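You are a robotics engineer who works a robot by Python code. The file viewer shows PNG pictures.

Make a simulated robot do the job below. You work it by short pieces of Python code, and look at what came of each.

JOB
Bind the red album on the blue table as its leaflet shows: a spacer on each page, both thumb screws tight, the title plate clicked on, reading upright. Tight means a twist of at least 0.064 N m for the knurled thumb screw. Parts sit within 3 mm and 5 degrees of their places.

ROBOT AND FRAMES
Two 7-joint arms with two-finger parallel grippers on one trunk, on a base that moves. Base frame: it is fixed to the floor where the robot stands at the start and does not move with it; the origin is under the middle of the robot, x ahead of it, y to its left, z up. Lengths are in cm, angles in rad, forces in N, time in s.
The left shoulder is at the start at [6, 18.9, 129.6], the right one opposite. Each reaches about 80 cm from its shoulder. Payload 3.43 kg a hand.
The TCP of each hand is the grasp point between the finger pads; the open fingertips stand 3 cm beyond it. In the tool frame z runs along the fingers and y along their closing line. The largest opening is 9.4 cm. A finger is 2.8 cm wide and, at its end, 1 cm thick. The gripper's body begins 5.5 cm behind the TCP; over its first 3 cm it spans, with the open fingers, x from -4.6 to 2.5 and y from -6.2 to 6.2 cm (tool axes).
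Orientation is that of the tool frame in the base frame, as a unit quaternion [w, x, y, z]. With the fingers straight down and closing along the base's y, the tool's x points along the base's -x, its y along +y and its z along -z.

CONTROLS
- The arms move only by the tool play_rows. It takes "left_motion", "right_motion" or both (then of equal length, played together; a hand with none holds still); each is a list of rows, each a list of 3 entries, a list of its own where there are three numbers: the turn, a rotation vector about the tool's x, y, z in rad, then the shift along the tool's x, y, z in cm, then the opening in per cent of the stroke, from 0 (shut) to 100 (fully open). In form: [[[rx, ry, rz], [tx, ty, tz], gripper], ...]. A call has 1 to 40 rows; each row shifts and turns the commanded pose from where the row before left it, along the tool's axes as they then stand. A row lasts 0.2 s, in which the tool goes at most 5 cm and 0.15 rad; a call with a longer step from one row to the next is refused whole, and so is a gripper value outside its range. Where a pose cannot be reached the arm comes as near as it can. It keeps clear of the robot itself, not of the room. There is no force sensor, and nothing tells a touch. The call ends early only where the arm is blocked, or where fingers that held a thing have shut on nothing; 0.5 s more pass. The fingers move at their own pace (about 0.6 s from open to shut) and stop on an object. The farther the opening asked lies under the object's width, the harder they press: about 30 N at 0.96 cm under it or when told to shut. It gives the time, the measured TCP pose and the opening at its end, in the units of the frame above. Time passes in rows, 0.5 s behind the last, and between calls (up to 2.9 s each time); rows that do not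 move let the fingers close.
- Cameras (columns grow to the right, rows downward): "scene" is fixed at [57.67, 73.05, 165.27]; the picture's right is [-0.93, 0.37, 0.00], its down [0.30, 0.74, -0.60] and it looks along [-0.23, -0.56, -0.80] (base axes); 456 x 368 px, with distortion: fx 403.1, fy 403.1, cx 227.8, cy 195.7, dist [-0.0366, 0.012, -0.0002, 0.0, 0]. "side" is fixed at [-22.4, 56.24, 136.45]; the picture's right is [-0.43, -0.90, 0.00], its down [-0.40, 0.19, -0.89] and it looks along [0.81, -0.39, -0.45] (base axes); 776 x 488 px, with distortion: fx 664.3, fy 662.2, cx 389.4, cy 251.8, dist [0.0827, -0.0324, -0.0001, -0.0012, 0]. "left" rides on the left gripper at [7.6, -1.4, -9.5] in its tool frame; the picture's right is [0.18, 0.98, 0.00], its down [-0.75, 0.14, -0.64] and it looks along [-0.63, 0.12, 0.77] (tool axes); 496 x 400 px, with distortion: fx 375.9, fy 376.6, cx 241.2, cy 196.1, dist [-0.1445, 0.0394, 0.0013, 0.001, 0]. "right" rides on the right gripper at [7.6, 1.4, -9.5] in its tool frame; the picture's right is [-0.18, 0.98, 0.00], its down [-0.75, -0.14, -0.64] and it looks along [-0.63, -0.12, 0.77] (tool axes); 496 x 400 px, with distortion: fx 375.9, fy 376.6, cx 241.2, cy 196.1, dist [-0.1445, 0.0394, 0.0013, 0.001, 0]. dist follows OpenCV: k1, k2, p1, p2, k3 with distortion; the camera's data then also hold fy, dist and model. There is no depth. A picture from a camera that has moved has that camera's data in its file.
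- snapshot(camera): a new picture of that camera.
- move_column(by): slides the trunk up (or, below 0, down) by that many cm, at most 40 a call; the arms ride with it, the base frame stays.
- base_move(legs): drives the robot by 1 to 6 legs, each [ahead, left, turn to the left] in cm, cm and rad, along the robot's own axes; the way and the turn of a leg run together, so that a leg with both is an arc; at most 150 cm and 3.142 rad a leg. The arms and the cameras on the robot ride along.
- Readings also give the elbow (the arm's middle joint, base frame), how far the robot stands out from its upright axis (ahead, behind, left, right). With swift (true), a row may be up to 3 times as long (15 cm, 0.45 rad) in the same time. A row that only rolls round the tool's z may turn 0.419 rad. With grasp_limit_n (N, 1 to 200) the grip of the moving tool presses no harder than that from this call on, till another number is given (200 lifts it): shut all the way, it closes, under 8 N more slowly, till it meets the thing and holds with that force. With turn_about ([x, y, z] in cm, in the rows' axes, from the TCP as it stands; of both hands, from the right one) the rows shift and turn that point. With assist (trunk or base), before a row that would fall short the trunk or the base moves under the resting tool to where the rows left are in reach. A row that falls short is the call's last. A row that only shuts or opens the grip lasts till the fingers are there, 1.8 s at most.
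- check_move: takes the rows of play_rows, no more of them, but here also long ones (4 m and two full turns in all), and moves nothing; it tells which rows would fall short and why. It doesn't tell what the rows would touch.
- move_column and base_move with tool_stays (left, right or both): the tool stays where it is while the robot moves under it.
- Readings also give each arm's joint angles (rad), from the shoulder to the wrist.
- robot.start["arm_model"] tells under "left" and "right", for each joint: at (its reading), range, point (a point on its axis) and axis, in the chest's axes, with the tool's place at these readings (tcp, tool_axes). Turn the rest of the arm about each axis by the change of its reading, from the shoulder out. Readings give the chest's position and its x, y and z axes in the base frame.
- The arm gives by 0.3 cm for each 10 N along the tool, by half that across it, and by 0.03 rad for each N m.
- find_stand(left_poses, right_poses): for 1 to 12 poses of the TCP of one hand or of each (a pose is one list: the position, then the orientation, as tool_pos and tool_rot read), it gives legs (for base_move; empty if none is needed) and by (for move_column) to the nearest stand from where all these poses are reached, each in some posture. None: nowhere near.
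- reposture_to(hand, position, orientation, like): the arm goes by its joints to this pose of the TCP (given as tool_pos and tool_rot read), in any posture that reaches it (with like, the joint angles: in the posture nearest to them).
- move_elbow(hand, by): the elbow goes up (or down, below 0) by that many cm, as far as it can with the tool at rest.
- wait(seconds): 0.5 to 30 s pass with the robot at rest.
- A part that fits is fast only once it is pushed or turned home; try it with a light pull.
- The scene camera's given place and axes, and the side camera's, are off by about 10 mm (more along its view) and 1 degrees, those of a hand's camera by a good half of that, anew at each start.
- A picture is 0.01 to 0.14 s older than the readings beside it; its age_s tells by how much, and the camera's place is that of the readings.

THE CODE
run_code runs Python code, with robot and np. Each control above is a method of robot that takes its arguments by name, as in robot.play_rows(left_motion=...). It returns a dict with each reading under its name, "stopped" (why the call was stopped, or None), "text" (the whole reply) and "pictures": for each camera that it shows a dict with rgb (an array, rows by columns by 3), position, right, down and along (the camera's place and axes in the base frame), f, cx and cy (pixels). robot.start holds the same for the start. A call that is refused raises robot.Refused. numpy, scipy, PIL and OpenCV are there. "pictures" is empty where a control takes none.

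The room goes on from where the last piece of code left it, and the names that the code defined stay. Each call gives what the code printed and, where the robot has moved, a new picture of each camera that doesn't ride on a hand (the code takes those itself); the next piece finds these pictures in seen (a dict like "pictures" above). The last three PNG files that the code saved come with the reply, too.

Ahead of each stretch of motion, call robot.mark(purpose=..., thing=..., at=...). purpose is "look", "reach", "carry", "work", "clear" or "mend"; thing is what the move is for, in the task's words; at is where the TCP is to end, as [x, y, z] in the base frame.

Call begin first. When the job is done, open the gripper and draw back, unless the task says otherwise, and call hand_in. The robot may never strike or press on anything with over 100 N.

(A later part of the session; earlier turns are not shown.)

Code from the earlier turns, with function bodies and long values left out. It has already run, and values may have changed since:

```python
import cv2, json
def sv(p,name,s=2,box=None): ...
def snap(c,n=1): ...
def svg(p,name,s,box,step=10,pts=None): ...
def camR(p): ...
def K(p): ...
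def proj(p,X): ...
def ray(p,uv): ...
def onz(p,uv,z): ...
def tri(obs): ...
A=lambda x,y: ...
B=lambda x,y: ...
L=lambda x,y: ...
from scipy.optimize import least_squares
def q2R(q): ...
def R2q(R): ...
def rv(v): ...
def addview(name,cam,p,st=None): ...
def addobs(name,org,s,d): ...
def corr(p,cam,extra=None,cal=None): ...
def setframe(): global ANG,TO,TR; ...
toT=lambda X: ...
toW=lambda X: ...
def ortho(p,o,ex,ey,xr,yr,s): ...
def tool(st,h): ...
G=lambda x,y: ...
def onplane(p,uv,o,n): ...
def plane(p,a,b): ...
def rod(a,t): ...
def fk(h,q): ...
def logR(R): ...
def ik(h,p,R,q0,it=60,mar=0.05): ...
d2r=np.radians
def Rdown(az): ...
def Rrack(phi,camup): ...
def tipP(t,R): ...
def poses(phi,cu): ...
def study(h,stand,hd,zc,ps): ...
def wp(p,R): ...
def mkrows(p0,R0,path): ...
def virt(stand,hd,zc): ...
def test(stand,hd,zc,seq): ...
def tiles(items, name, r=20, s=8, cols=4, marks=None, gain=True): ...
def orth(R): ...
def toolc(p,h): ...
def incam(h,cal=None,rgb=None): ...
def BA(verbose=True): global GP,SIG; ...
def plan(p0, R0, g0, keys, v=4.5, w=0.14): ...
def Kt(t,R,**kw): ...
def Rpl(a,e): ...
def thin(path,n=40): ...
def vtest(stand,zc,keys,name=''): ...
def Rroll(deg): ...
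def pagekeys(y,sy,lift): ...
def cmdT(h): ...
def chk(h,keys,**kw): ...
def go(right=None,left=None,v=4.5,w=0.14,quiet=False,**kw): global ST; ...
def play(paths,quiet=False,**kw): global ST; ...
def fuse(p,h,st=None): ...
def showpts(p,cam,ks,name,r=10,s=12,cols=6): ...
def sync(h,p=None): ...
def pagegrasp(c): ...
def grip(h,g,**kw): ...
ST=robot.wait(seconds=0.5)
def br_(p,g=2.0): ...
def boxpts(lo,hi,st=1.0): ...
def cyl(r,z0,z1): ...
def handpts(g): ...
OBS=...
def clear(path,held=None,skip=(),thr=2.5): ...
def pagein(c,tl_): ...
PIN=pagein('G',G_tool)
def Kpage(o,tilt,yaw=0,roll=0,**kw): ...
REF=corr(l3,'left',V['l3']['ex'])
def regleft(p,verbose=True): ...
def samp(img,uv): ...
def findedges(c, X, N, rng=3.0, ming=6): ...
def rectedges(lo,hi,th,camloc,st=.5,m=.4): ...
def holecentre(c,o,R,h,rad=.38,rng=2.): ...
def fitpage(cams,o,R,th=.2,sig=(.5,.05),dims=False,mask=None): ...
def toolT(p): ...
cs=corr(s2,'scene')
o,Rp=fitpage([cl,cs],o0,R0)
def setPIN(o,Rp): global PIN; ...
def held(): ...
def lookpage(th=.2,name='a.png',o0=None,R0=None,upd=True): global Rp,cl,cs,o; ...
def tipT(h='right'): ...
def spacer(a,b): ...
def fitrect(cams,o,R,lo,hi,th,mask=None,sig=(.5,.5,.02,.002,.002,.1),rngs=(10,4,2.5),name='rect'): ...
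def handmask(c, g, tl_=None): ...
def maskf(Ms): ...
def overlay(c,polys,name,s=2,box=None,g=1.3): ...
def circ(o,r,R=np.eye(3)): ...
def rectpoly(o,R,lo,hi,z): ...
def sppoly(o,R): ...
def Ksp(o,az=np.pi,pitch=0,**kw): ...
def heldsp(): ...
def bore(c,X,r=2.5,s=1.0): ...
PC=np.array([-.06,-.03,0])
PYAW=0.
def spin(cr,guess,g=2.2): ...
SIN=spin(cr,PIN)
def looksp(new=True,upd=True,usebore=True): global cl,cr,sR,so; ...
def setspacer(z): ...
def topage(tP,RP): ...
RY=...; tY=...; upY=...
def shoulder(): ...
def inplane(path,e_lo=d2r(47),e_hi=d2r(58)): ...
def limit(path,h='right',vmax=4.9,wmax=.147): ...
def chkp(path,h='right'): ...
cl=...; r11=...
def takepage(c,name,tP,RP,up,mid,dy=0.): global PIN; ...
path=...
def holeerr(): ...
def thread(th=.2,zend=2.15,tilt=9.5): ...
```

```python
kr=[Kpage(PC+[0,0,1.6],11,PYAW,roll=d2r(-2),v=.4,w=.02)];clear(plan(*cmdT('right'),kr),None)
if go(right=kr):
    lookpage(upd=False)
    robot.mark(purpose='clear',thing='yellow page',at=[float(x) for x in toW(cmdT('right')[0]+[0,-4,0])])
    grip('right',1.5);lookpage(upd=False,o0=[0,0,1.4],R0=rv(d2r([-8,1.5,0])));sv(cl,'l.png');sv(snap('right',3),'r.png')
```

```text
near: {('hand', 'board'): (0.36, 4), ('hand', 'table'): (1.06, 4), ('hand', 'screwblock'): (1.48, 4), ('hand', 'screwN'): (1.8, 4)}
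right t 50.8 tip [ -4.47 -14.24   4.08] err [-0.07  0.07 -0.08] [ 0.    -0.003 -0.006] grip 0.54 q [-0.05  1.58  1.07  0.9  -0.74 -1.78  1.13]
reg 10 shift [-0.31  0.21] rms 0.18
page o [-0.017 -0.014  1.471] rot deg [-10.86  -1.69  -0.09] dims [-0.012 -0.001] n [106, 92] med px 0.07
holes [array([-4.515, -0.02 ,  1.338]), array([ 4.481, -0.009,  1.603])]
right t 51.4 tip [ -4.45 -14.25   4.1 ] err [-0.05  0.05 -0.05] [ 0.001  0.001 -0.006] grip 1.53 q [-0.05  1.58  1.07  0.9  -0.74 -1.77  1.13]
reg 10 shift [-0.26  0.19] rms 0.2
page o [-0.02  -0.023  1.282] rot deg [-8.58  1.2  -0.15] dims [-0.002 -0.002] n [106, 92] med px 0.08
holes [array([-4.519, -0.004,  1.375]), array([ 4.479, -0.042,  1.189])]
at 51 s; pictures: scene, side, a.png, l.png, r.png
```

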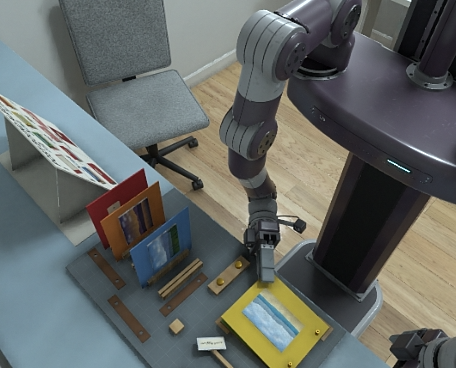

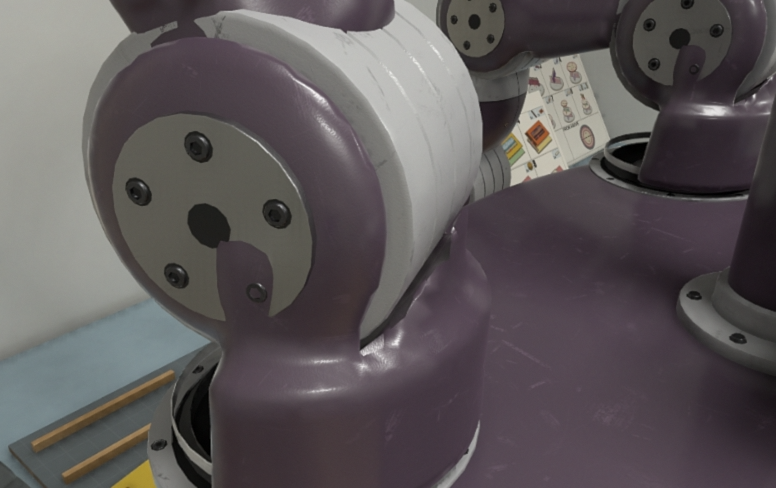

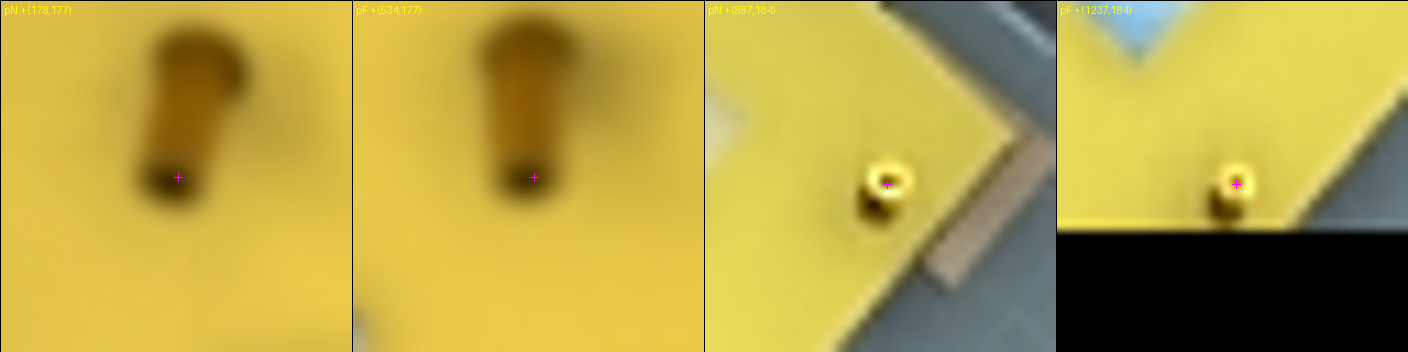

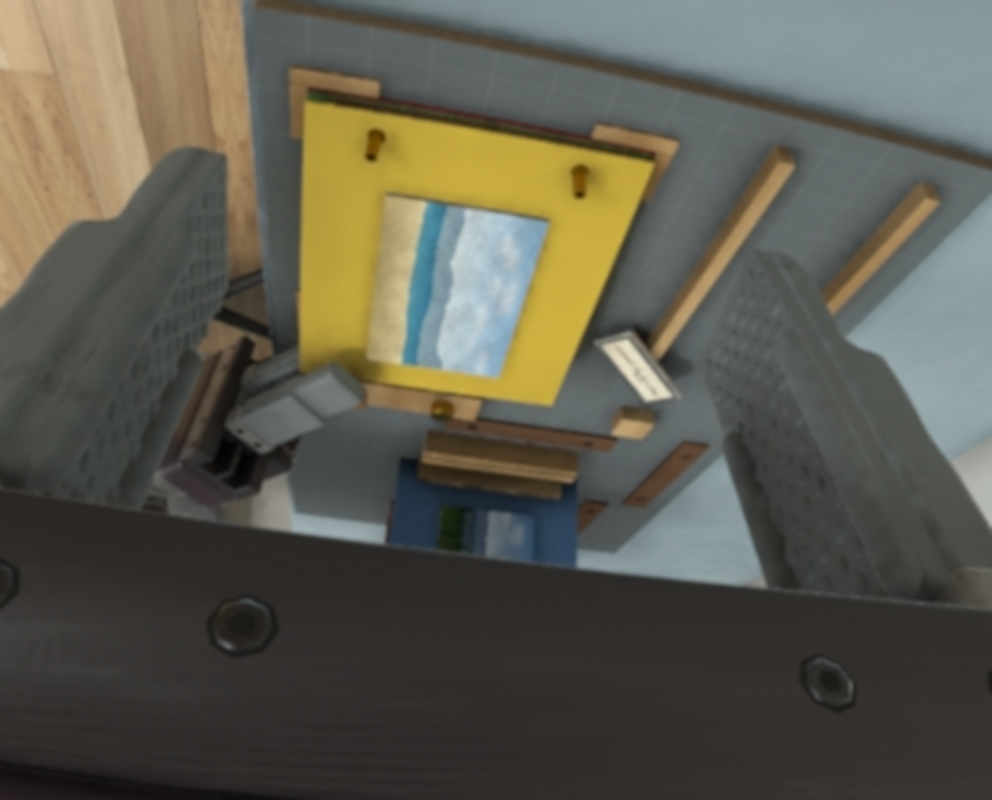

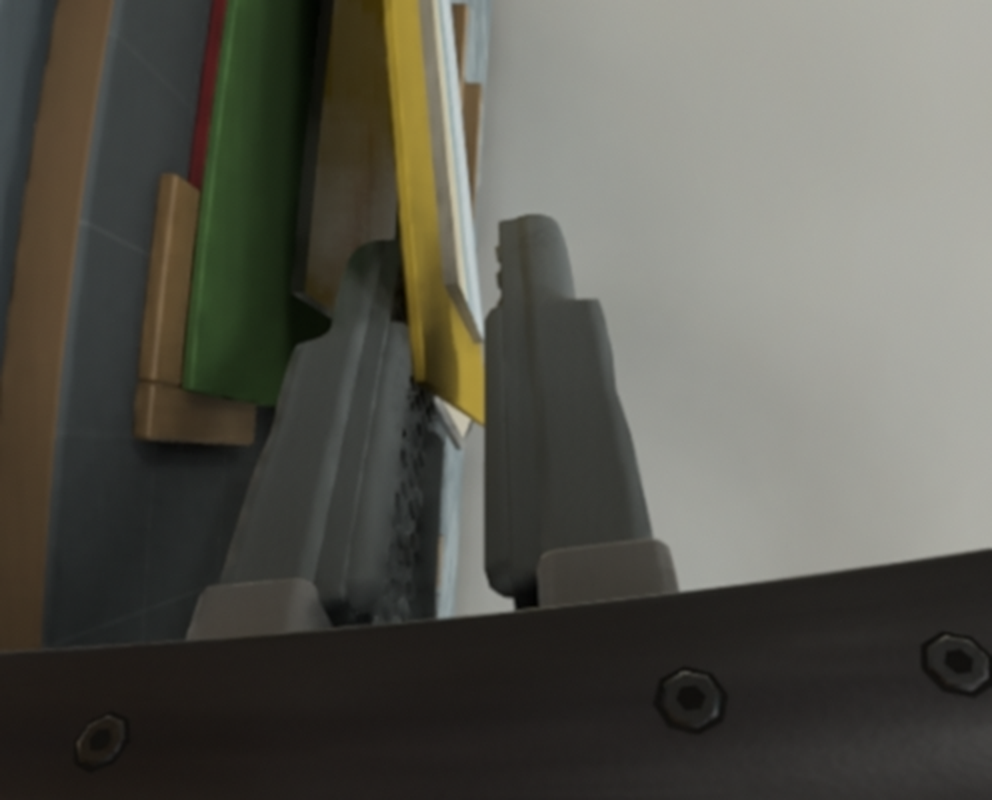

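```python
def exitkeys():
    t,R=tipT();R2=R@rv([0,0,d2r(-5)])
    return [Kt(t+[-.1,-.6,0.05],R2,v=.8,b=.5),Kt(t+[-.6,-3.5,0.1],R2,v=1.,b=.5),Kt(t+[-2.5,-5.5,5],R2,v=3,b=2)]
OBS['block']=([13.7,-23.45,0],[16.25,-20.95,1.2])
c1_,az1=spacer('S1f','S1n');so,sR=fitrect([cs],c1_+[0,0,.15],rv([0,0,az1]),[-6.5,-1.1],[6.5,1.1],.3,rngs=(4,3));print(c1_,np.degrees(az1))
sync('right');RS=Rdown(np.pi+az1);g1=c1_+[6.0,0.01,0]
kr=exitkeys()+[Kt([1,-23,10],Rpl(.2,d2r(50)),g=3.4,v=4,w=.13,b=3),Kt([11,-25.8,6.5],RS,v=4,w=.13,b=2),Kt(g1+[0,0,3.2],RS,v=3)]
path=limit(inplane(plan(*cmdT('right'),kr)));clear(path,None)
if chkp(path):
    play({'right':path[:6]})
    robot.mark(purpose='reach',thing='spacer',at=[float(x) for x in toW(g1+[0,0,3.1])])
    play({'right':path[6:]})
    r12=fuse(snap('right',8),'right');cr=corr(r12,'right');lookpage(o0=[0,0,1],R0=np.eye(3),upd=False);sv(cl,'l.png');overlay(cr,sppoly(so,sR),'r.png')
```

```text
rect [  8.749 -26.802   0.15 ] rot deg [-0.   0.   0.1] dims [0.013 0.01 ] n [116] med px 0.04
[  8.732 -26.833   0.   ] 0.13222135967363854
near: {('hand', 'board'): (0.34, 0), ('hand', 'table'): (1.01, 1), ('hand', 'screwblock'): (1.21, 3), ('hand', 'screwN'): (0.93, 4), ('hand', 'railY'): (1.11, 24), ('hand', 'pageB'): (2.17, 24), ('hand', 'block'): (2.08, 24)}
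25 rows: every row is in reach
right t 53.2 tip [ -6.49 -19.37   8.01] err [-0.07 -0.12  0.15] [ 0.001 -0.002  0.005] grip 1.53 q [ 0.39  1.38  1.19  1.04 -1.17 -1.65  0.88]
right t 57.4 tip [ 14.76 -26.83   3.19] err [ 0.04  0.01 -0.01] [-0.005  0.005  0.009] grip 3.2 q [-0.1   1.34  0.34  0.86 -0.    0.6   0.08]
reg 9 shift [-0.41  0.2 ] rms 0.21
page o [-0.066 -0.03   1.047] rot deg [ 0.19  0.3  -0.55] dims [-0.025 -0.013] n [106, 91] med px 0.08
holes [array([-4.565,  0.012,  1.07 ]), array([ 4.434, -0.073,  1.023])]
at 57 s; pictures: scene, side, a.png, l.png, r.png
```

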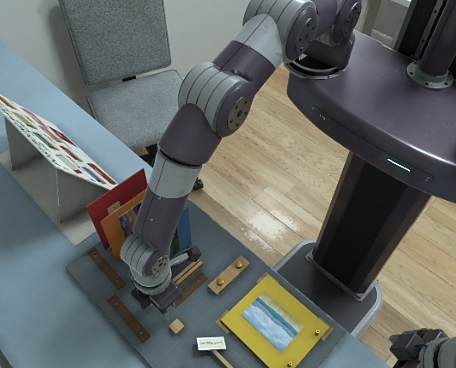

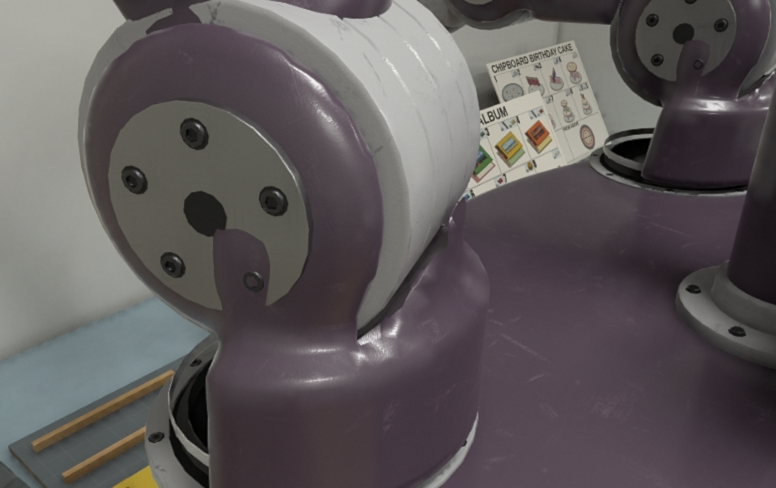

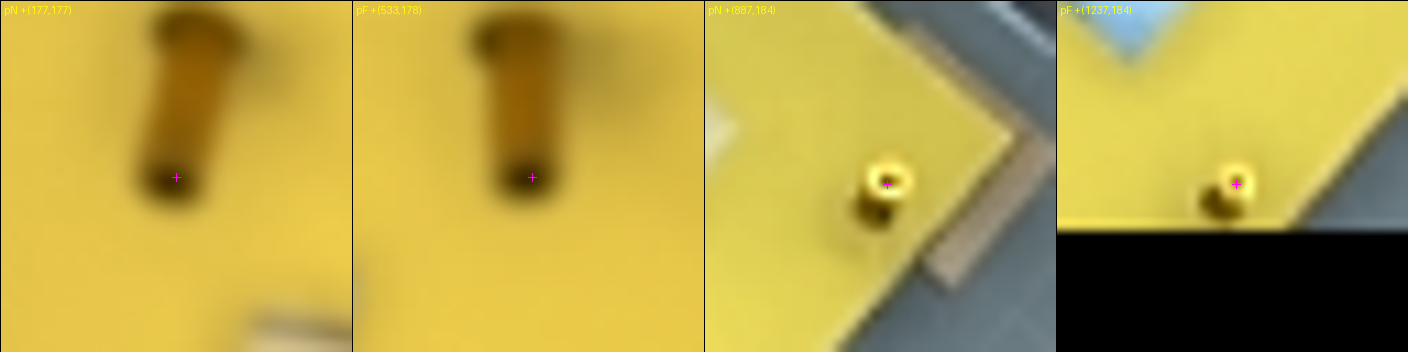

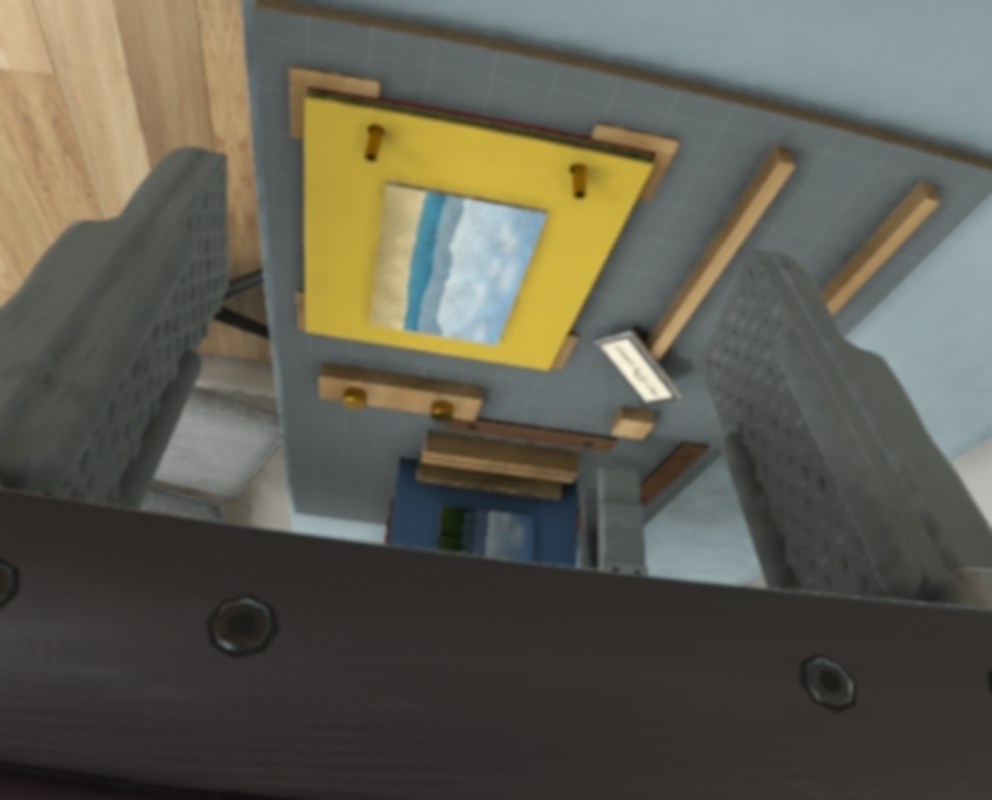

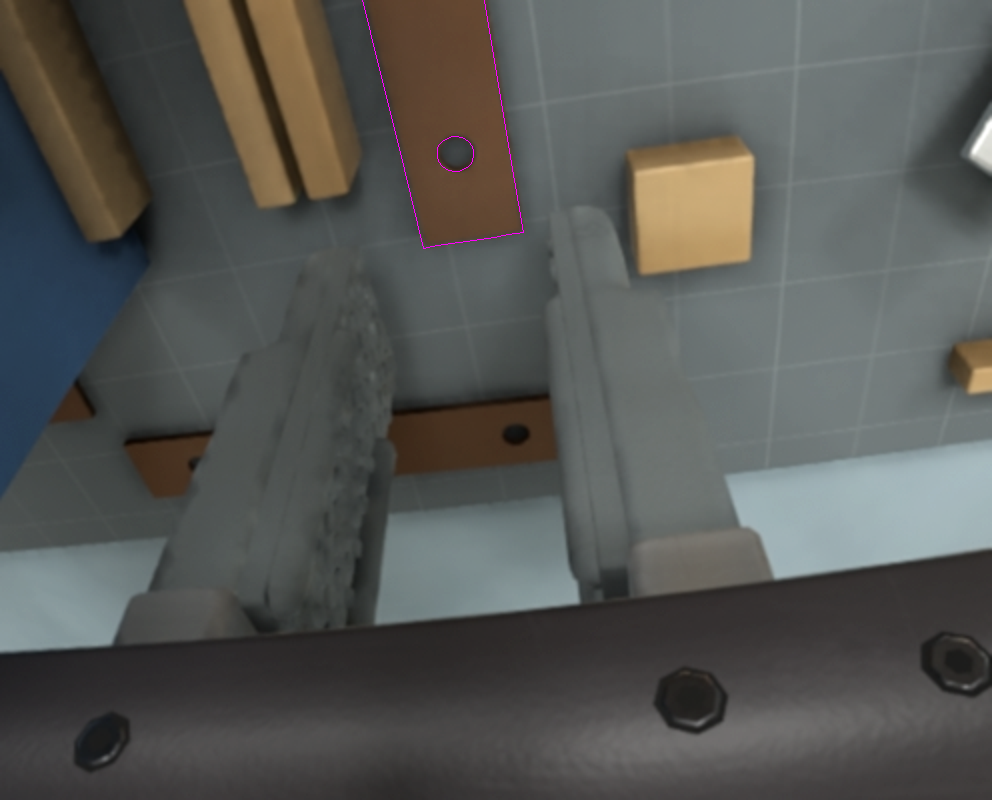

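```python
print(toT(onz(cr,L(360,160),TO[2])),toT(onz(cr,[L(347,193),L(309,199)],TO[2]+2.0)))
xe=toT(onz(cr,L(360,160),TO[2]))[0,0]
sync('right',r12)
def tipnow(p): q,R=toolT(p);return q+3*R[:,2]
print(tipnow(r12))
if xe<13.2:
    go(right=[Kt([14.78,-26.8,1.],RS,v=1.5,b=1),Kt([14.78,-26.8,.08],RS,v=.6)])
    r13=fuse(snap('right',8),'right');cr=corr(r13,'right');print('tip',tipnow(r13))
    so2,sR2=fitrect([cr],so,sR,[-6.5,-1.1],[6.5,1.1],.3,maskf({id(cr):handmask(cr,3.3)}),sig=(.1,.1,.1,.002,.002,.02),rngs=(5,3,2.5))
    print(holecentre(cr,so2,sR2,[4.5,0,.15],rng=3));overlay(cr,sppoly(so,sR),'r.png')
    cl=regleft(fuse(snap('left',8),'left'));p,R=toolT(r13)
    overlay(cl,[np.array([[x,y,z] for x,z in((1.37,0),(1.37,3),(-1.37,3),(-1.37,0))])@R.T+p for y in(1.7,2.4)],'l.png',12,(270,195,340,260))
```

```text
[[ 13.129 -28.819   0.   ]] [[ 12.987 -28.742   2.   ]
 [ 12.97  -29.484   2.   ]]
[ 14.863 -26.795   3.142]
right t 58.7 tip [ 14.74 -26.75   0.17] err [-0.05  0.04  0.09] [ 0.003 -0.005  0.001] grip 3.2 q [-0.1   1.46  0.31  0.78  0.    0.59  0.08]
tip [ 14.765 -26.753   0.118]
rect [  8.764 -26.763   0.152] rot deg [ 0.01  0.   -0.24] dims [ 0.002 -0.004] n [51] med px 0.15
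(array([ 4.477, -0.01 ,  0.15 ]), np.float64(0.38768563383447974), array([222.995, 112.557]))
reg 9 shift [-0.29  0.19] rms 0.23
at 59 s; pictures: scene, side, r.png, l.png
```

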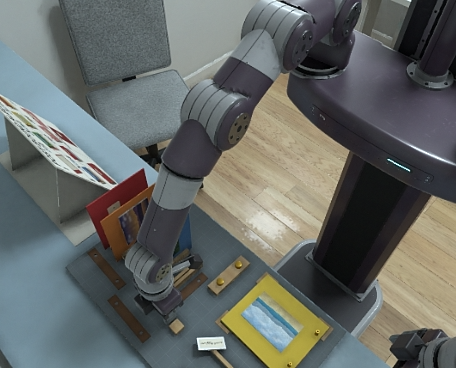

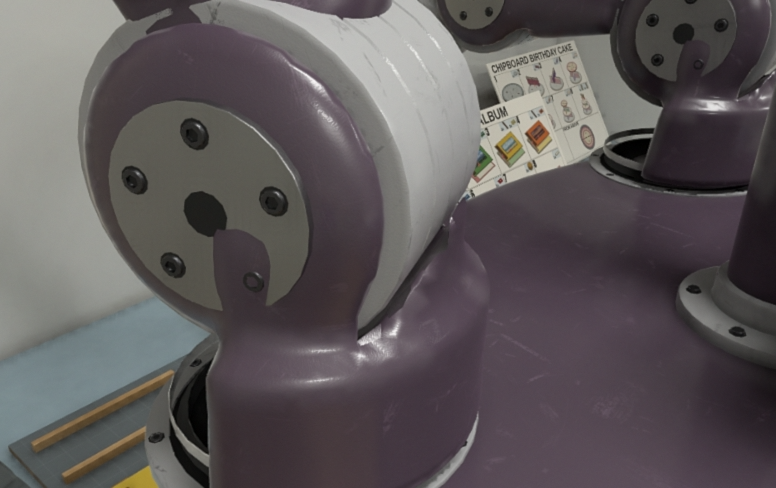

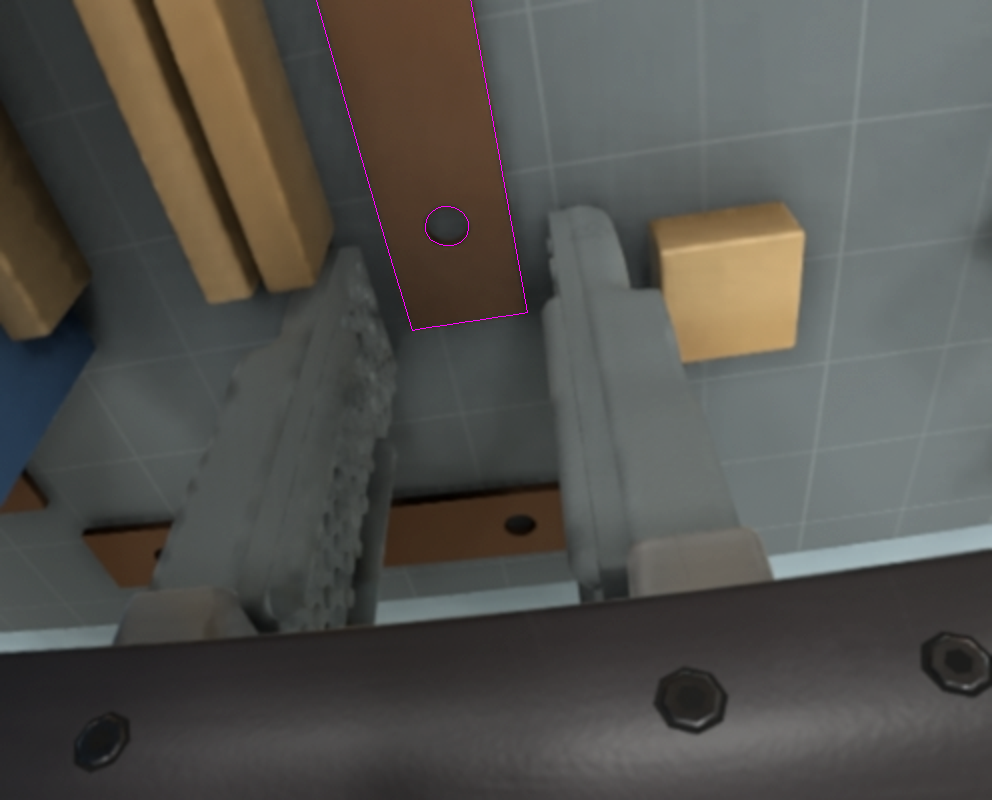

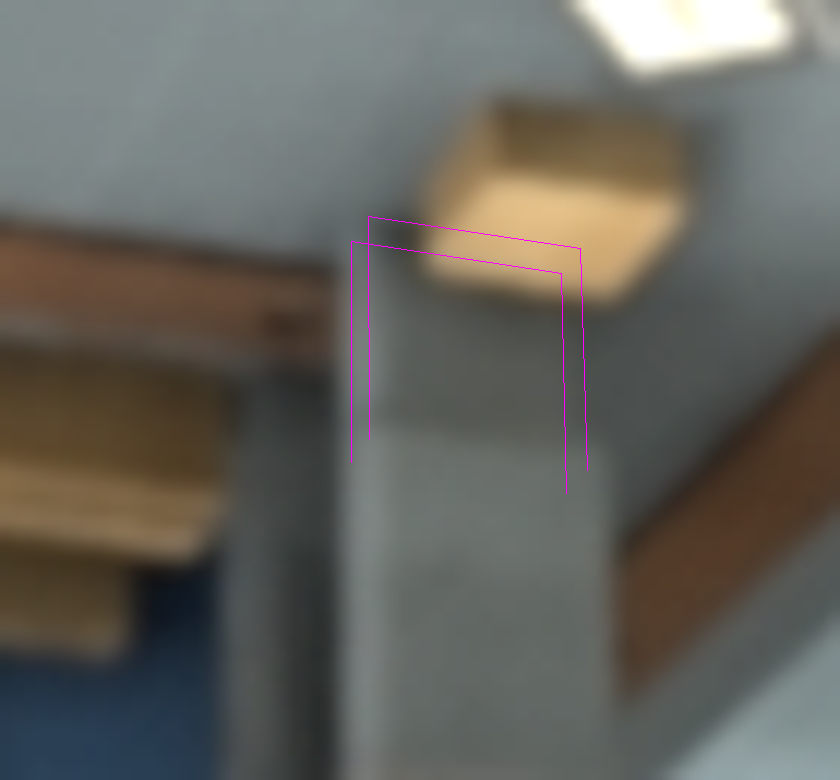

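```python
def looksp(new=True,upd=True,usebore=True,side=-1):
    global cr,cl,so,sR
    if new: cr=corr(fuse(snap('right',8),'right'),'right');cl=regleft(fuse(snap('left',8),'left'))
    p,R=toolT(cr);o0,R0=p+R@SIN[0],R@SIN[1];print('by reading',(o0-PC).round(3),np.degrees(logR(R0@rv([0,0,np.pi]))).round(2))
    so,sR=fitrect([cl],o0,R0,[-6.5,-1.1],[6.5,1.1],.3,maskf({id(cl):handmask(cl,2.2,cr['tool'])}),sig=(.1,.07,.07,.003,.003,.006),rngs=(3,2,1.5))
    def mk():
        c2=dict(cr);D=TR@sR@R0.T@TR.T;c2['position']=toW(so)+D@(cr['position']-toW(o0));c2['right'],c2['down'],c2['along']=(D@camR(cr)).T;return c2
    PN=PC+rv([0,0,PYAW])@[side*4.5,0,2.64]
    if usebore:
        b,uv=bore(mk(),PN,5,3.);d=PN-b;print('bore says shift',d.round(3));so=so+[.4*d[0],.8*d[1],.8*d[1]]
    else: so=so+[-.01,.04,.04]
    print('holes',[(so+sR@[s*4.5,0,0]-PC).round(3) for s in(1,-1)],'(from posts centre)')
    if upd:setPIN(so,sR)
    c2=mk();posts=[circ(PC+rv([0,0,PYAW])@[s*4.5,0,2.64],.28) for s in(1,-1)]
    u=proj(c2,toW(PN))[0].astype(int);u[1]=max(u[1],40)
    overlay(c2,sppoly(so,sR)+posts,'r.png',6,(u[0]-70,u[1]-40,u[0]+70,u[1]+80),g=2.);overlay(cl,sppoly(so,sR),'l.png',5,(140,30,350,140))
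grip('right',1.0)
if 1.9<ST['right_grip_width']<2.3:
    cr=corr(fuse(snap('right',8),'right'),'right');p,R=toolT(cr)
    SIN=spin(cr,(R.T@(so2-p)*[1,0,1],np.diag([1.,-1,-1])));print(SIN);sync('right',cr);PIN=SIN
    t,R=tipT()
    kr=[Kt(t+[0,0,1.2],R,v=1.2,b=1),Kt(t+[0,.3,4.6],R,v=3),Ksp(PC+[0,0,5],v=4.5),Ksp(PC+[0,0,3.2],v=1.5)]
    path=plan(*cmdT('right'),kr);clear(path,heldsp(),thr=2.)
    if chkp(path):
        robot.mark(purpose='carry',thing='spacer',at=[float(x) for x in toW(Ksp(PC+[0,0,1.25])['p'])])
        play({'right':path})
        cr=corr(fuse(snap('right',8),'right'),'right');cl=regleft(fuse(snap('left',8),'left'));SIN=spin(cr,SIN);looksp(False,False,False,1)
```

```text
right t 59.3 tip [ 14.78 -26.78   0.18] err [-0.01  0.01  0.1 ] [ 0.002 -0.002  0.001] grip 2.09 q [-0.1   1.46  0.31  0.77  0.    0.6   0.08]
inhand [  8.754 -26.74    0.152] rot deg [   0.36    0.19 -179.79] dims [-0.    -0.003] n [33] med px 0.08
hole [-4.477  0.015  0.15 ] 0.38832466578531466
(array([6.022, 0.006, 2.953]), array([[ 1.   , -0.001,  0.   ],
       [-0.001, -1.   , -0.   ],
       [ 0.   ,  0.   , -1.   ]]))
near: {('hand', 'board'): (0.26, 0), ('hand', 'table'): (1.26, 0), ('hand', 'railY'): (0.4, 0), ('hand', 'block'): (1.65, 1), ('held', 'board'): (0.11, 0), ('held', 'table'): (1.11, 0), ('held', 'screwblock'): (1.43, 1), ('held', 'railY'): (0.84, 0), ('held', 'screwF'): (1.7, 2), ('hand', 'plate'): (2.0, 4), ('held', 'plate'): (1.89, 4), ('hand', 'postF'): (0.53, 10), ('held', 'postN'): (0.4, 10), ('held', 'postF'): (0.4, 10)}
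11 rows: every row is in reach
right t 62.7 tip [ 6.03 -0.23  3.37] err [ 0.07 -0.19  0.22] [ 0.002 -0.002 -0.005] grip 2.09 q [-0.66  1.41  0.29  0.78  0.    0.66  0.66]
reg 5 shift [-0.22  0.55] rms 0.38
inhand [ 0.017 -0.06   3.397] rot deg [   0.22    0.17 -179.84] dims [-0.     0.072] n [15] med px 0.08
hole [-4.466  0.11   0.15 ] 0.3553746817771702
by reading [ 0.077 -0.03   3.397] [ 0.11 -0.14  0.16]
rect [ 0.066 -0.192  3.421] rot deg [   0.24    0.17 -179.95] dims [-0.007 -0.034] n [90] med px 0.09
holes [array([-4.384, -0.125,  3.449]), array([ 4.616, -0.118,  3.474])] (from posts centre)
at 63 s; pictures: scene, side, r.png, l.png
```

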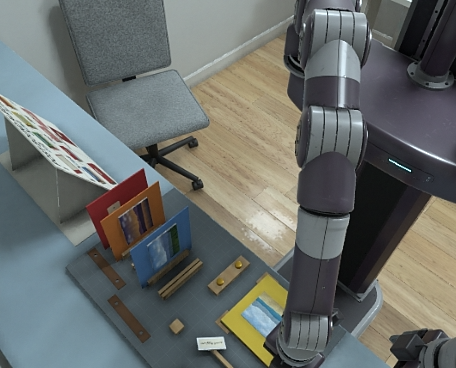

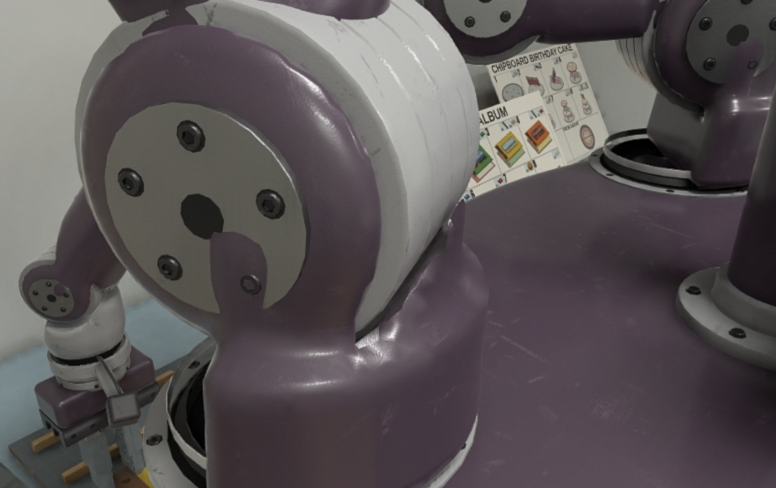

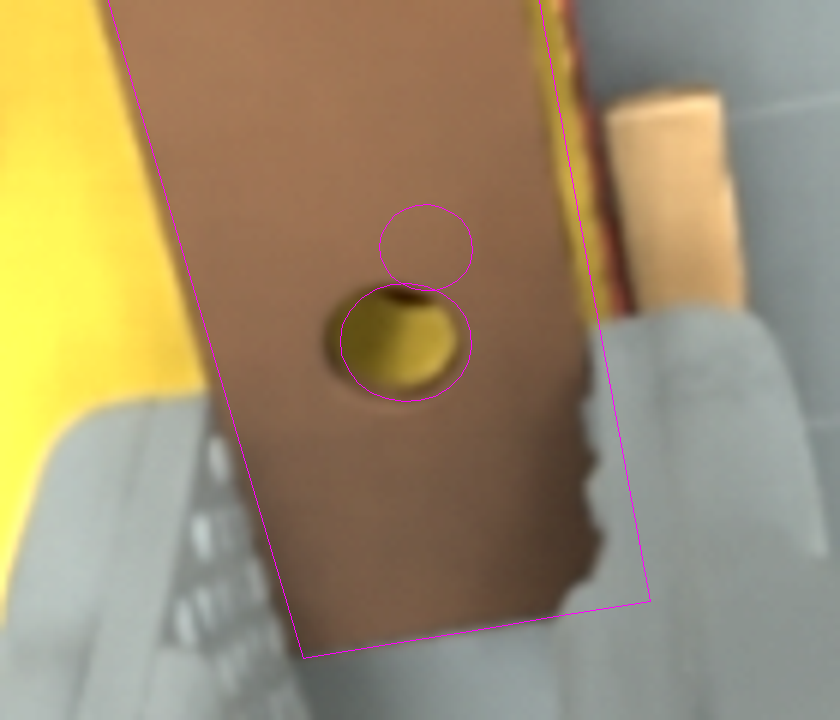

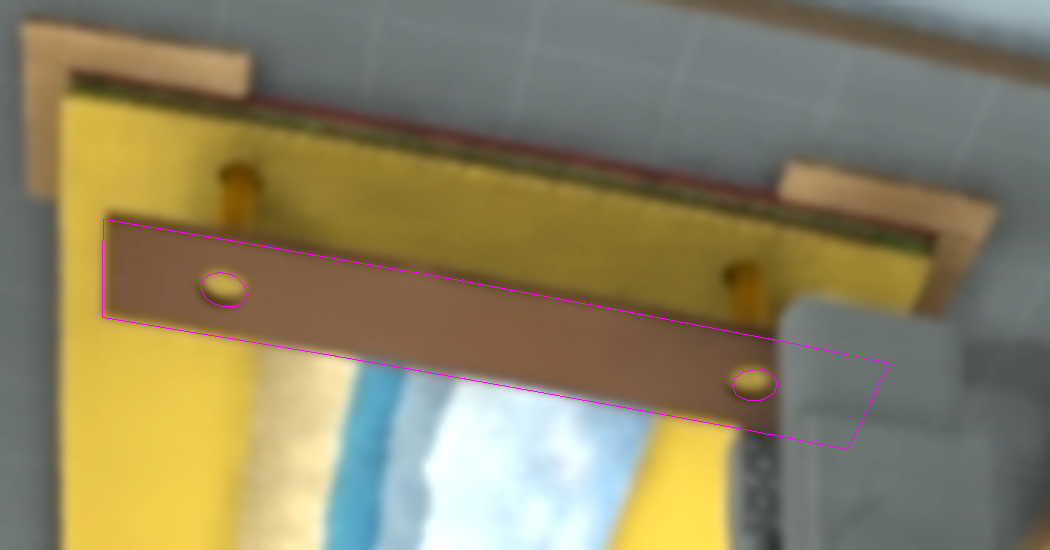

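```python
SIN=(np.array([6.03,0,2.953]),np.diag([1.,-1,-1]))
looksp(False,True,False,1)
go(right=[Ksp(PC+[0,0,2.98],v=.5)]);looksp(True,False,False,1)
```

```text
by reading [ 0.083 -0.068  3.396] [ 0.1  -0.13 -0.37]
rect [ 0.069 -0.184  3.429] rot deg [ -0.12  -0.16 179.94] dims [-0.006 -0.035] n [90] med px 0.09
holes [array([-4.381, -0.11 ,  3.463]), array([ 4.619, -0.118,  3.476])] (from posts centre)
right t 63.6 tip [5.8  0.13 2.76] err [-0.04  0.04  0.11] [ 0.004 -0.002 -0.006] grip 2.09 q [-0.67  1.43  0.28  0.76  0.    0.67  0.67]
reg 3 shift [-0.17  0.75] rms 0.28
by reading [-0.074  0.182  2.792] [ 0.09 -0.07 -0.3 ]
rect [-0.154  0.13   3.036] rot deg [ -0.13  -0.15 179.74] dims [ 0.003 -0.018] n [68] med px 0.12
holes [array([-4.604,  0.221,  3.07 ]), array([4.396, 0.179, 3.083])] (from posts centre)
at 64 s; pictures: scene, side, r.png, l.png
```

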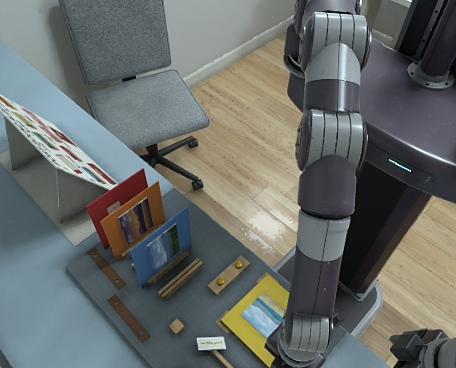

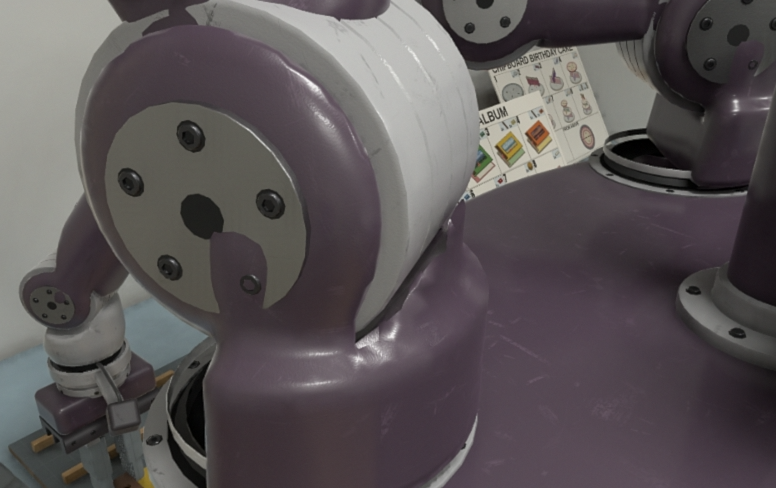

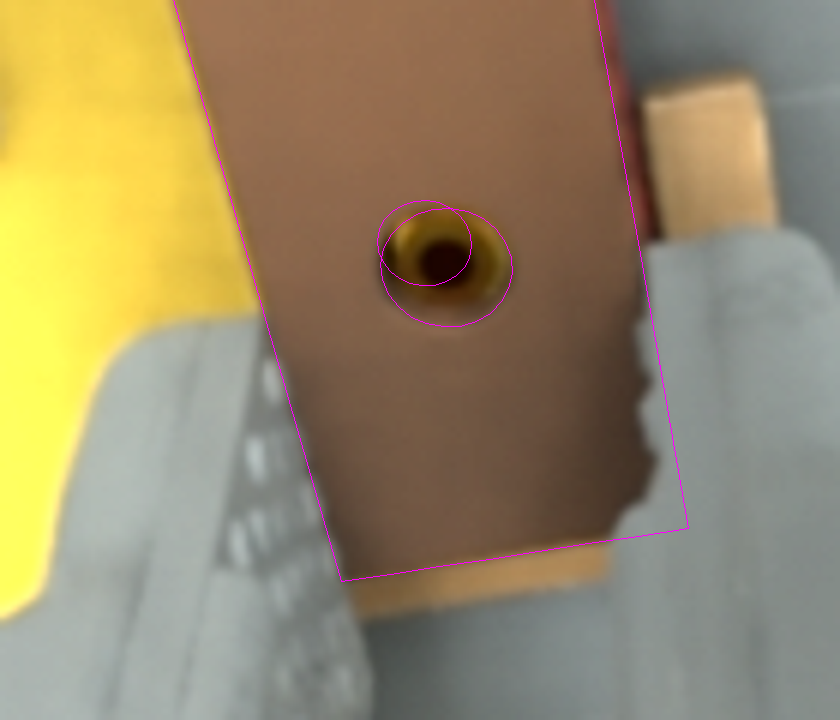

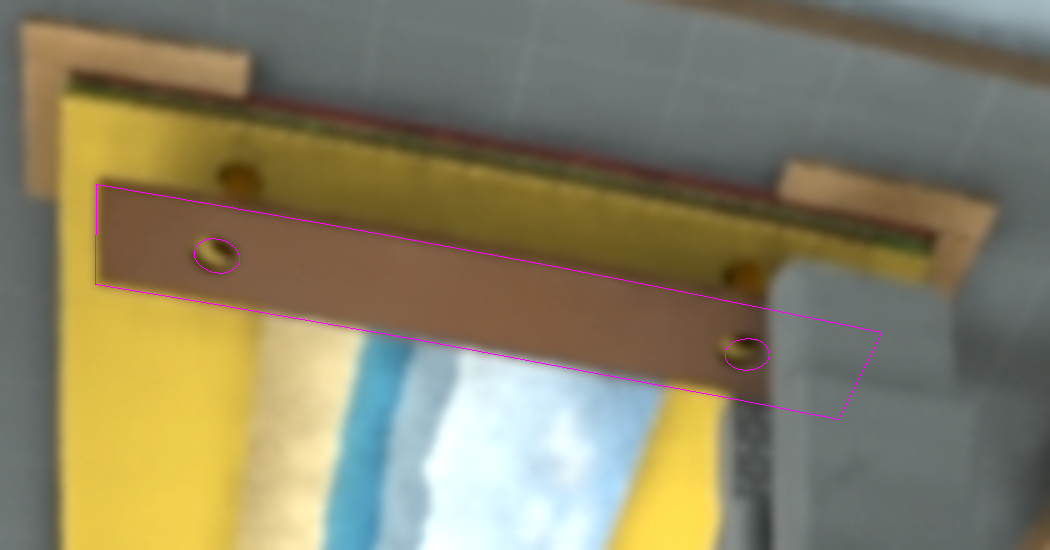

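```python
REFUV=np.float32([[146,35],[188,40],[147,66],[300,63],[337,71],[392,77],[463,95],[131,6],[316,211],[349,223]])
REFX=np.array([onz(REF,u,TO[2]+z)[0] for u,z in zip(REFUV,[.3,.3,.3,.3,.3,1,1,0,1,.3])])
def feat(rgb):
    f=rgb.astype(np.float32);c=(f[...,0]-f[...,2])/(cv2.GaussianBlur(f.mean(2),(0,0),5)+5);return cv2.GaussianBlur(c,(0,0),.7)*100
def hp(rgb):
    g=np.log(cv2.cvtColor(rgb,cv2.COLOR_RGB2GRAY).astype(np.float32)+5);return (cv2.GaussianBlur(g,(0,0),.7)-cv2.GaussianBlur(g,(0,0),2.0))*100
def regleft(p,verbose=True):
    a=hp(REF['rgb']);b=hp(p['rgb'])
    pr_=proj(corr(p,'left'),REFX);pr_=REFUV+np.round((pr_-REFUV).mean(0)/2)*2;U=[];X=[]
    for u,x,e in zip(REFUV,REFX,pr_):
        r=6;x0,y0=int(u[0])-r,max(0,int(u[1])-r);t=a[y0:y0+2*r+1,x0:x0+2*r+1]
        W=np.float32([[1,0,x0+e[0]-u[0]],[0,1,y0+e[1]-u[1]]])
        try: cc,W=cv2.findTransformECC(t,b,W,cv2.MOTION_TRANSLATION,(3,50,1e-5),None,1)
        except cv2.error: continue
        if cc>.95: U.append(u+W[:,2]-[x0,y0]);X.append(x)
    U=np.array(U);X=np.array(X);f=lambda x:corr(REF,'left',cal=x)
    s=least_squares(lambda x:np.r_[(proj(f(x),X)-U).ravel()/.1,x/[.04,.04,.04,.001,.001,.001]],np.zeros(6),loss='soft_l1')
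    c=f(s.x);c['rgb']=p['rgb']
    if verbose:print('reg',len(U),'shift',(U-proj(REF,X)).mean(0).round(2),'rms',np.std(proj(c,X)-U).round(2))
    return c
def looksp(new=True,upd=True,usebore=True,side=-1):
    global cr,cl,so,sR
    if new: cr=corr(fuse(snap('right',8),'right'),'right');cl=regleft(fuse(snap('left',8),'left'))
    p,R=toolT(cr);o0,R0=p+R@SIN[0],R@SIN[1];print('by reading',(o0-PC).round(3),np.degrees(logR(R0@rv([0,0,np.pi]))).round(2))
    mf=maskf({id(cl):handmask(cl,2.2,cr['tool'])})
    so,sR=fitrect([cl],o0,R0,[-6.5,-1.1],[6.5,1.1],.3,mf,sig=(.1,.07,.07,.003,.003,.006),rngs=(3,2.5,2,1.5))
    v=toT(cl['position'])-so;v/=np.linalg.norm(v);so=so+v*((o0+[0,0,.03]-so)@v)*.8
    hs=[holecentre(cl,so,sR,[s*4.5,0,.1])[0] for s in(1,-1)];print('left holes',hs)
    def mk():
        c2=dict(cr);D=TR@sR@R0.T@TR.T;c2['position']=toW(so)+D@(cr['position']-toW(o0));c2['right'],c2['down'],c2['along']=(D@camR(cr)).T;return c2
    PN=PC+rv([0,0,PYAW])@[side*4.5,0,2.64]
    if usebore:
        for i in range(2):
            b,uv=bore(mk(),PN,6,3.);d=PN-b;print('bore says shift',d.round(3));so=so+v/v[1]*d[1]*.7
        so=so+[.5*d[0],0,0]
    print('holes',[(so+sR@[s*4.5,0,0]-PC).round(3) for s in(1,-1)],'(from posts centre)')
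    if upd:setPIN(so,sR)
    c2=mk();posts=[circ(PC+rv([0,0,PYAW])@[s*4.5,0,2.64],.28) for s in(1,-1)]
    u=proj(c2,toW(PN))[0].astype(int);u[1]=max(u[1],40)
    overlay(c2,sppoly(so,sR)+posts,'r.png',6,(u[0]-70,u[1]-40,u[0]+70,u[1]+60),g=2.);overlay(cl,sppoly(so,sR),'l.png',6,(140,40,350,130))
looksp(True,False,True,1)
```

```text
reg 4 shift [-0.47  0.57] rms 0.09
by reading [-0.074  0.182  2.792] [ 0.09 -0.07 -0.3 ]
rect [-0.16  -0.222  2.805] rot deg [ -0.16  -0.15 179.69] dims [ 0.004 -0.125] n [90] med px 0.1
left holes [array([ 4.491, -0.181,  0.1  ]), array([-4.657, -0.113,  0.1  ])]
bore says shift [-0.11   0.134 -0.   ]
bore says shift [-0.148  0.054 -0.   ]
holes [array([-4.701,  0.113,  3.09 ]), array([4.299, 0.064, 3.105])] (from posts centre)
at 64 s; pictures: r.png, l.png
```

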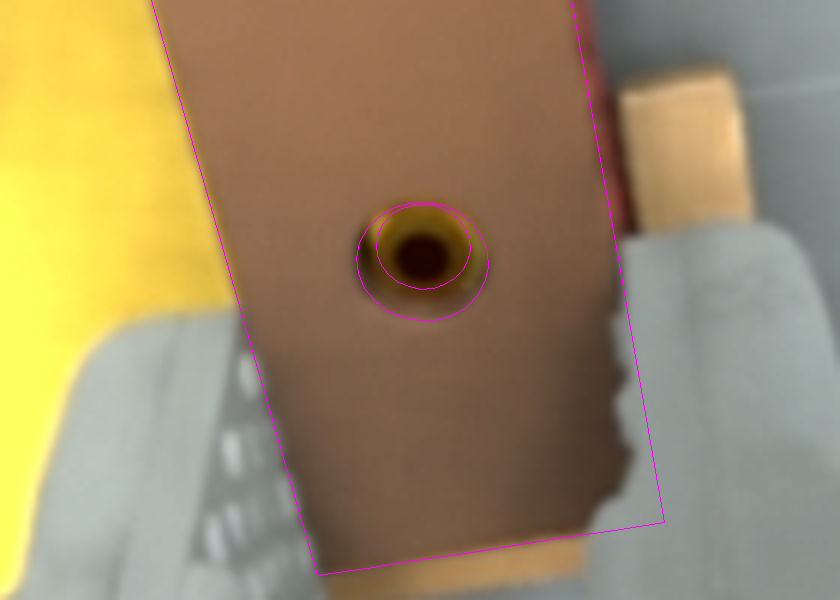

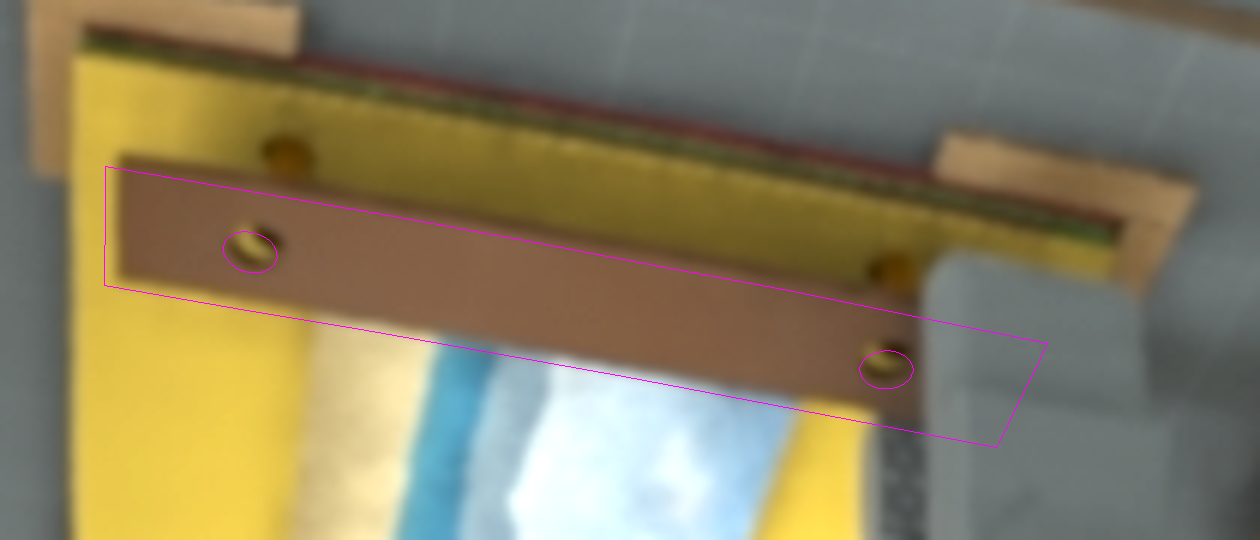

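```python
def coarse(c,o,R,lo,hi,th,mask,rx=.3,ry=.45):
    X,N=rectedges(lo,hi,th,R.T@(toT(c['position'])-o),st=.25,m=.25);k=mask(c,X@R.T+o);X,N=X[k]@R.T,N[k,0]@R.T
    img=c['rgb'].astype(np.float32);best=(-1,None)
    def S(Y):
        uv=proj(c,toW(Y)).astype(np.float32);return cv2.remap(img,uv[None,:,0],uv[None,:,1],cv2.INTER_LINEAR)[0]
    for dx in np.arange(-rx,rx+.01,.05):
        for dy in np.arange(-ry,ry+.01,.05):
            Y=X+o+[dx,dy,0];s=np.linalg.norm(S(Y+.12*N)-S(Y-.12*N),axis=1).sum()
            if s>best[0]:best=(s,o+[dx,dy,0])
    return best[1]
def looksp(new=True,upd=True,usebore=True,side=-1):
    global cr,cl,so,sR
    if new: cr=corr(fuse(snap('right',8),'right'),'right');cl=regleft(fuse(snap('left',8),'left'))
    p,R=toolT(cr);o0,R0=p+R@SIN[0],R@SIN[1];print('by reading',(o0-PC).round(3),np.degrees(logR(R0@rv([0,0,np.pi]))).round(2))
    mf=maskf({id(cl):handmask(cl,2.2,cr['tool'])})
    oc=coarse(cl,o0,R0,[-6.5,-1.1],[6.5,1.1],.3,mf)
    so,sR=fitrect([cl],oc,R0,[-6.5,-1.1],[6.5,1.1],.3,mf,sig=(.1,.1,.01,.003,.003,.006),rngs=(2,1.5))
    v=toT(cl['position'])-so;v/=np.linalg.norm(v);so=so+v*((o0+[0,0,.03]-so)@v)
    hs=[holecentre(cl,so,sR,[s*4.5,0,.1])[0] for s in(1,-1)];print('left holes',hs)
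    def mk():
        c2=dict(cr);D=TR@sR@R0.T@TR.T;c2['position']=toW(so)+D@(cr['position']-toW(o0));c2['right'],c2['down'],c2['along']=(D@camR(cr)).T;return c2
    PN=PC+rv([0,0,PYAW])@[side*4.5,0,2.64]
    if usebore:
        for i in range(2):
            b,uv=bore(mk(),PN,6,3.);d=PN-b;print('bore says shift',d.round(3));so=so+v/v[1]*d[1]*.7
        so=so+[.4*d[0],0,0]
    print('holes',[(so+sR@[s*4.5,0,0]-PC).round(3) for s in(1,-1)],'(from posts centre)')
    if upd:setPIN(so,sR)
    c2=mk();posts=[circ(PC+rv([0,0,PYAW])@[s*4.5,0,2.64],.28) for s in(1,-1)]
    u=proj(c2,toW(PN))[0].astype(int);u[1]=max(u[1],40)
    overlay(c2,sppoly(so,sR)+posts,'r.png',6,(u[0]-70,u[1]-40,u[0]+70,u[1]+60),g=2.);overlay(cl,sppoly(so,sR),'l.png',6,(140,40,350,130))
looksp(False,True,True,1)
```

```text
by reading [-0.074  0.182  2.792] [ 0.09 -0.07 -0.3 ]
rect [-0.17  -0.119  2.792] rot deg [ -0.15  -0.15 179.68] dims [-0.002 -0.014] n [63] med px 0.12
left holes [array([ 4.48 , -0.066,  0.1  ]), array([-4.579, -0.075,  0.1  ])]
bore says shift [-0.091  0.034 -0.   ]
bore says shift [-0.101  0.015 -0.   ]
holes [array([-4.668,  0.112,  2.969]), array([4.332, 0.062, 2.984])] (from posts centre)
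at 64 s; pictures: r.png, l.png
```

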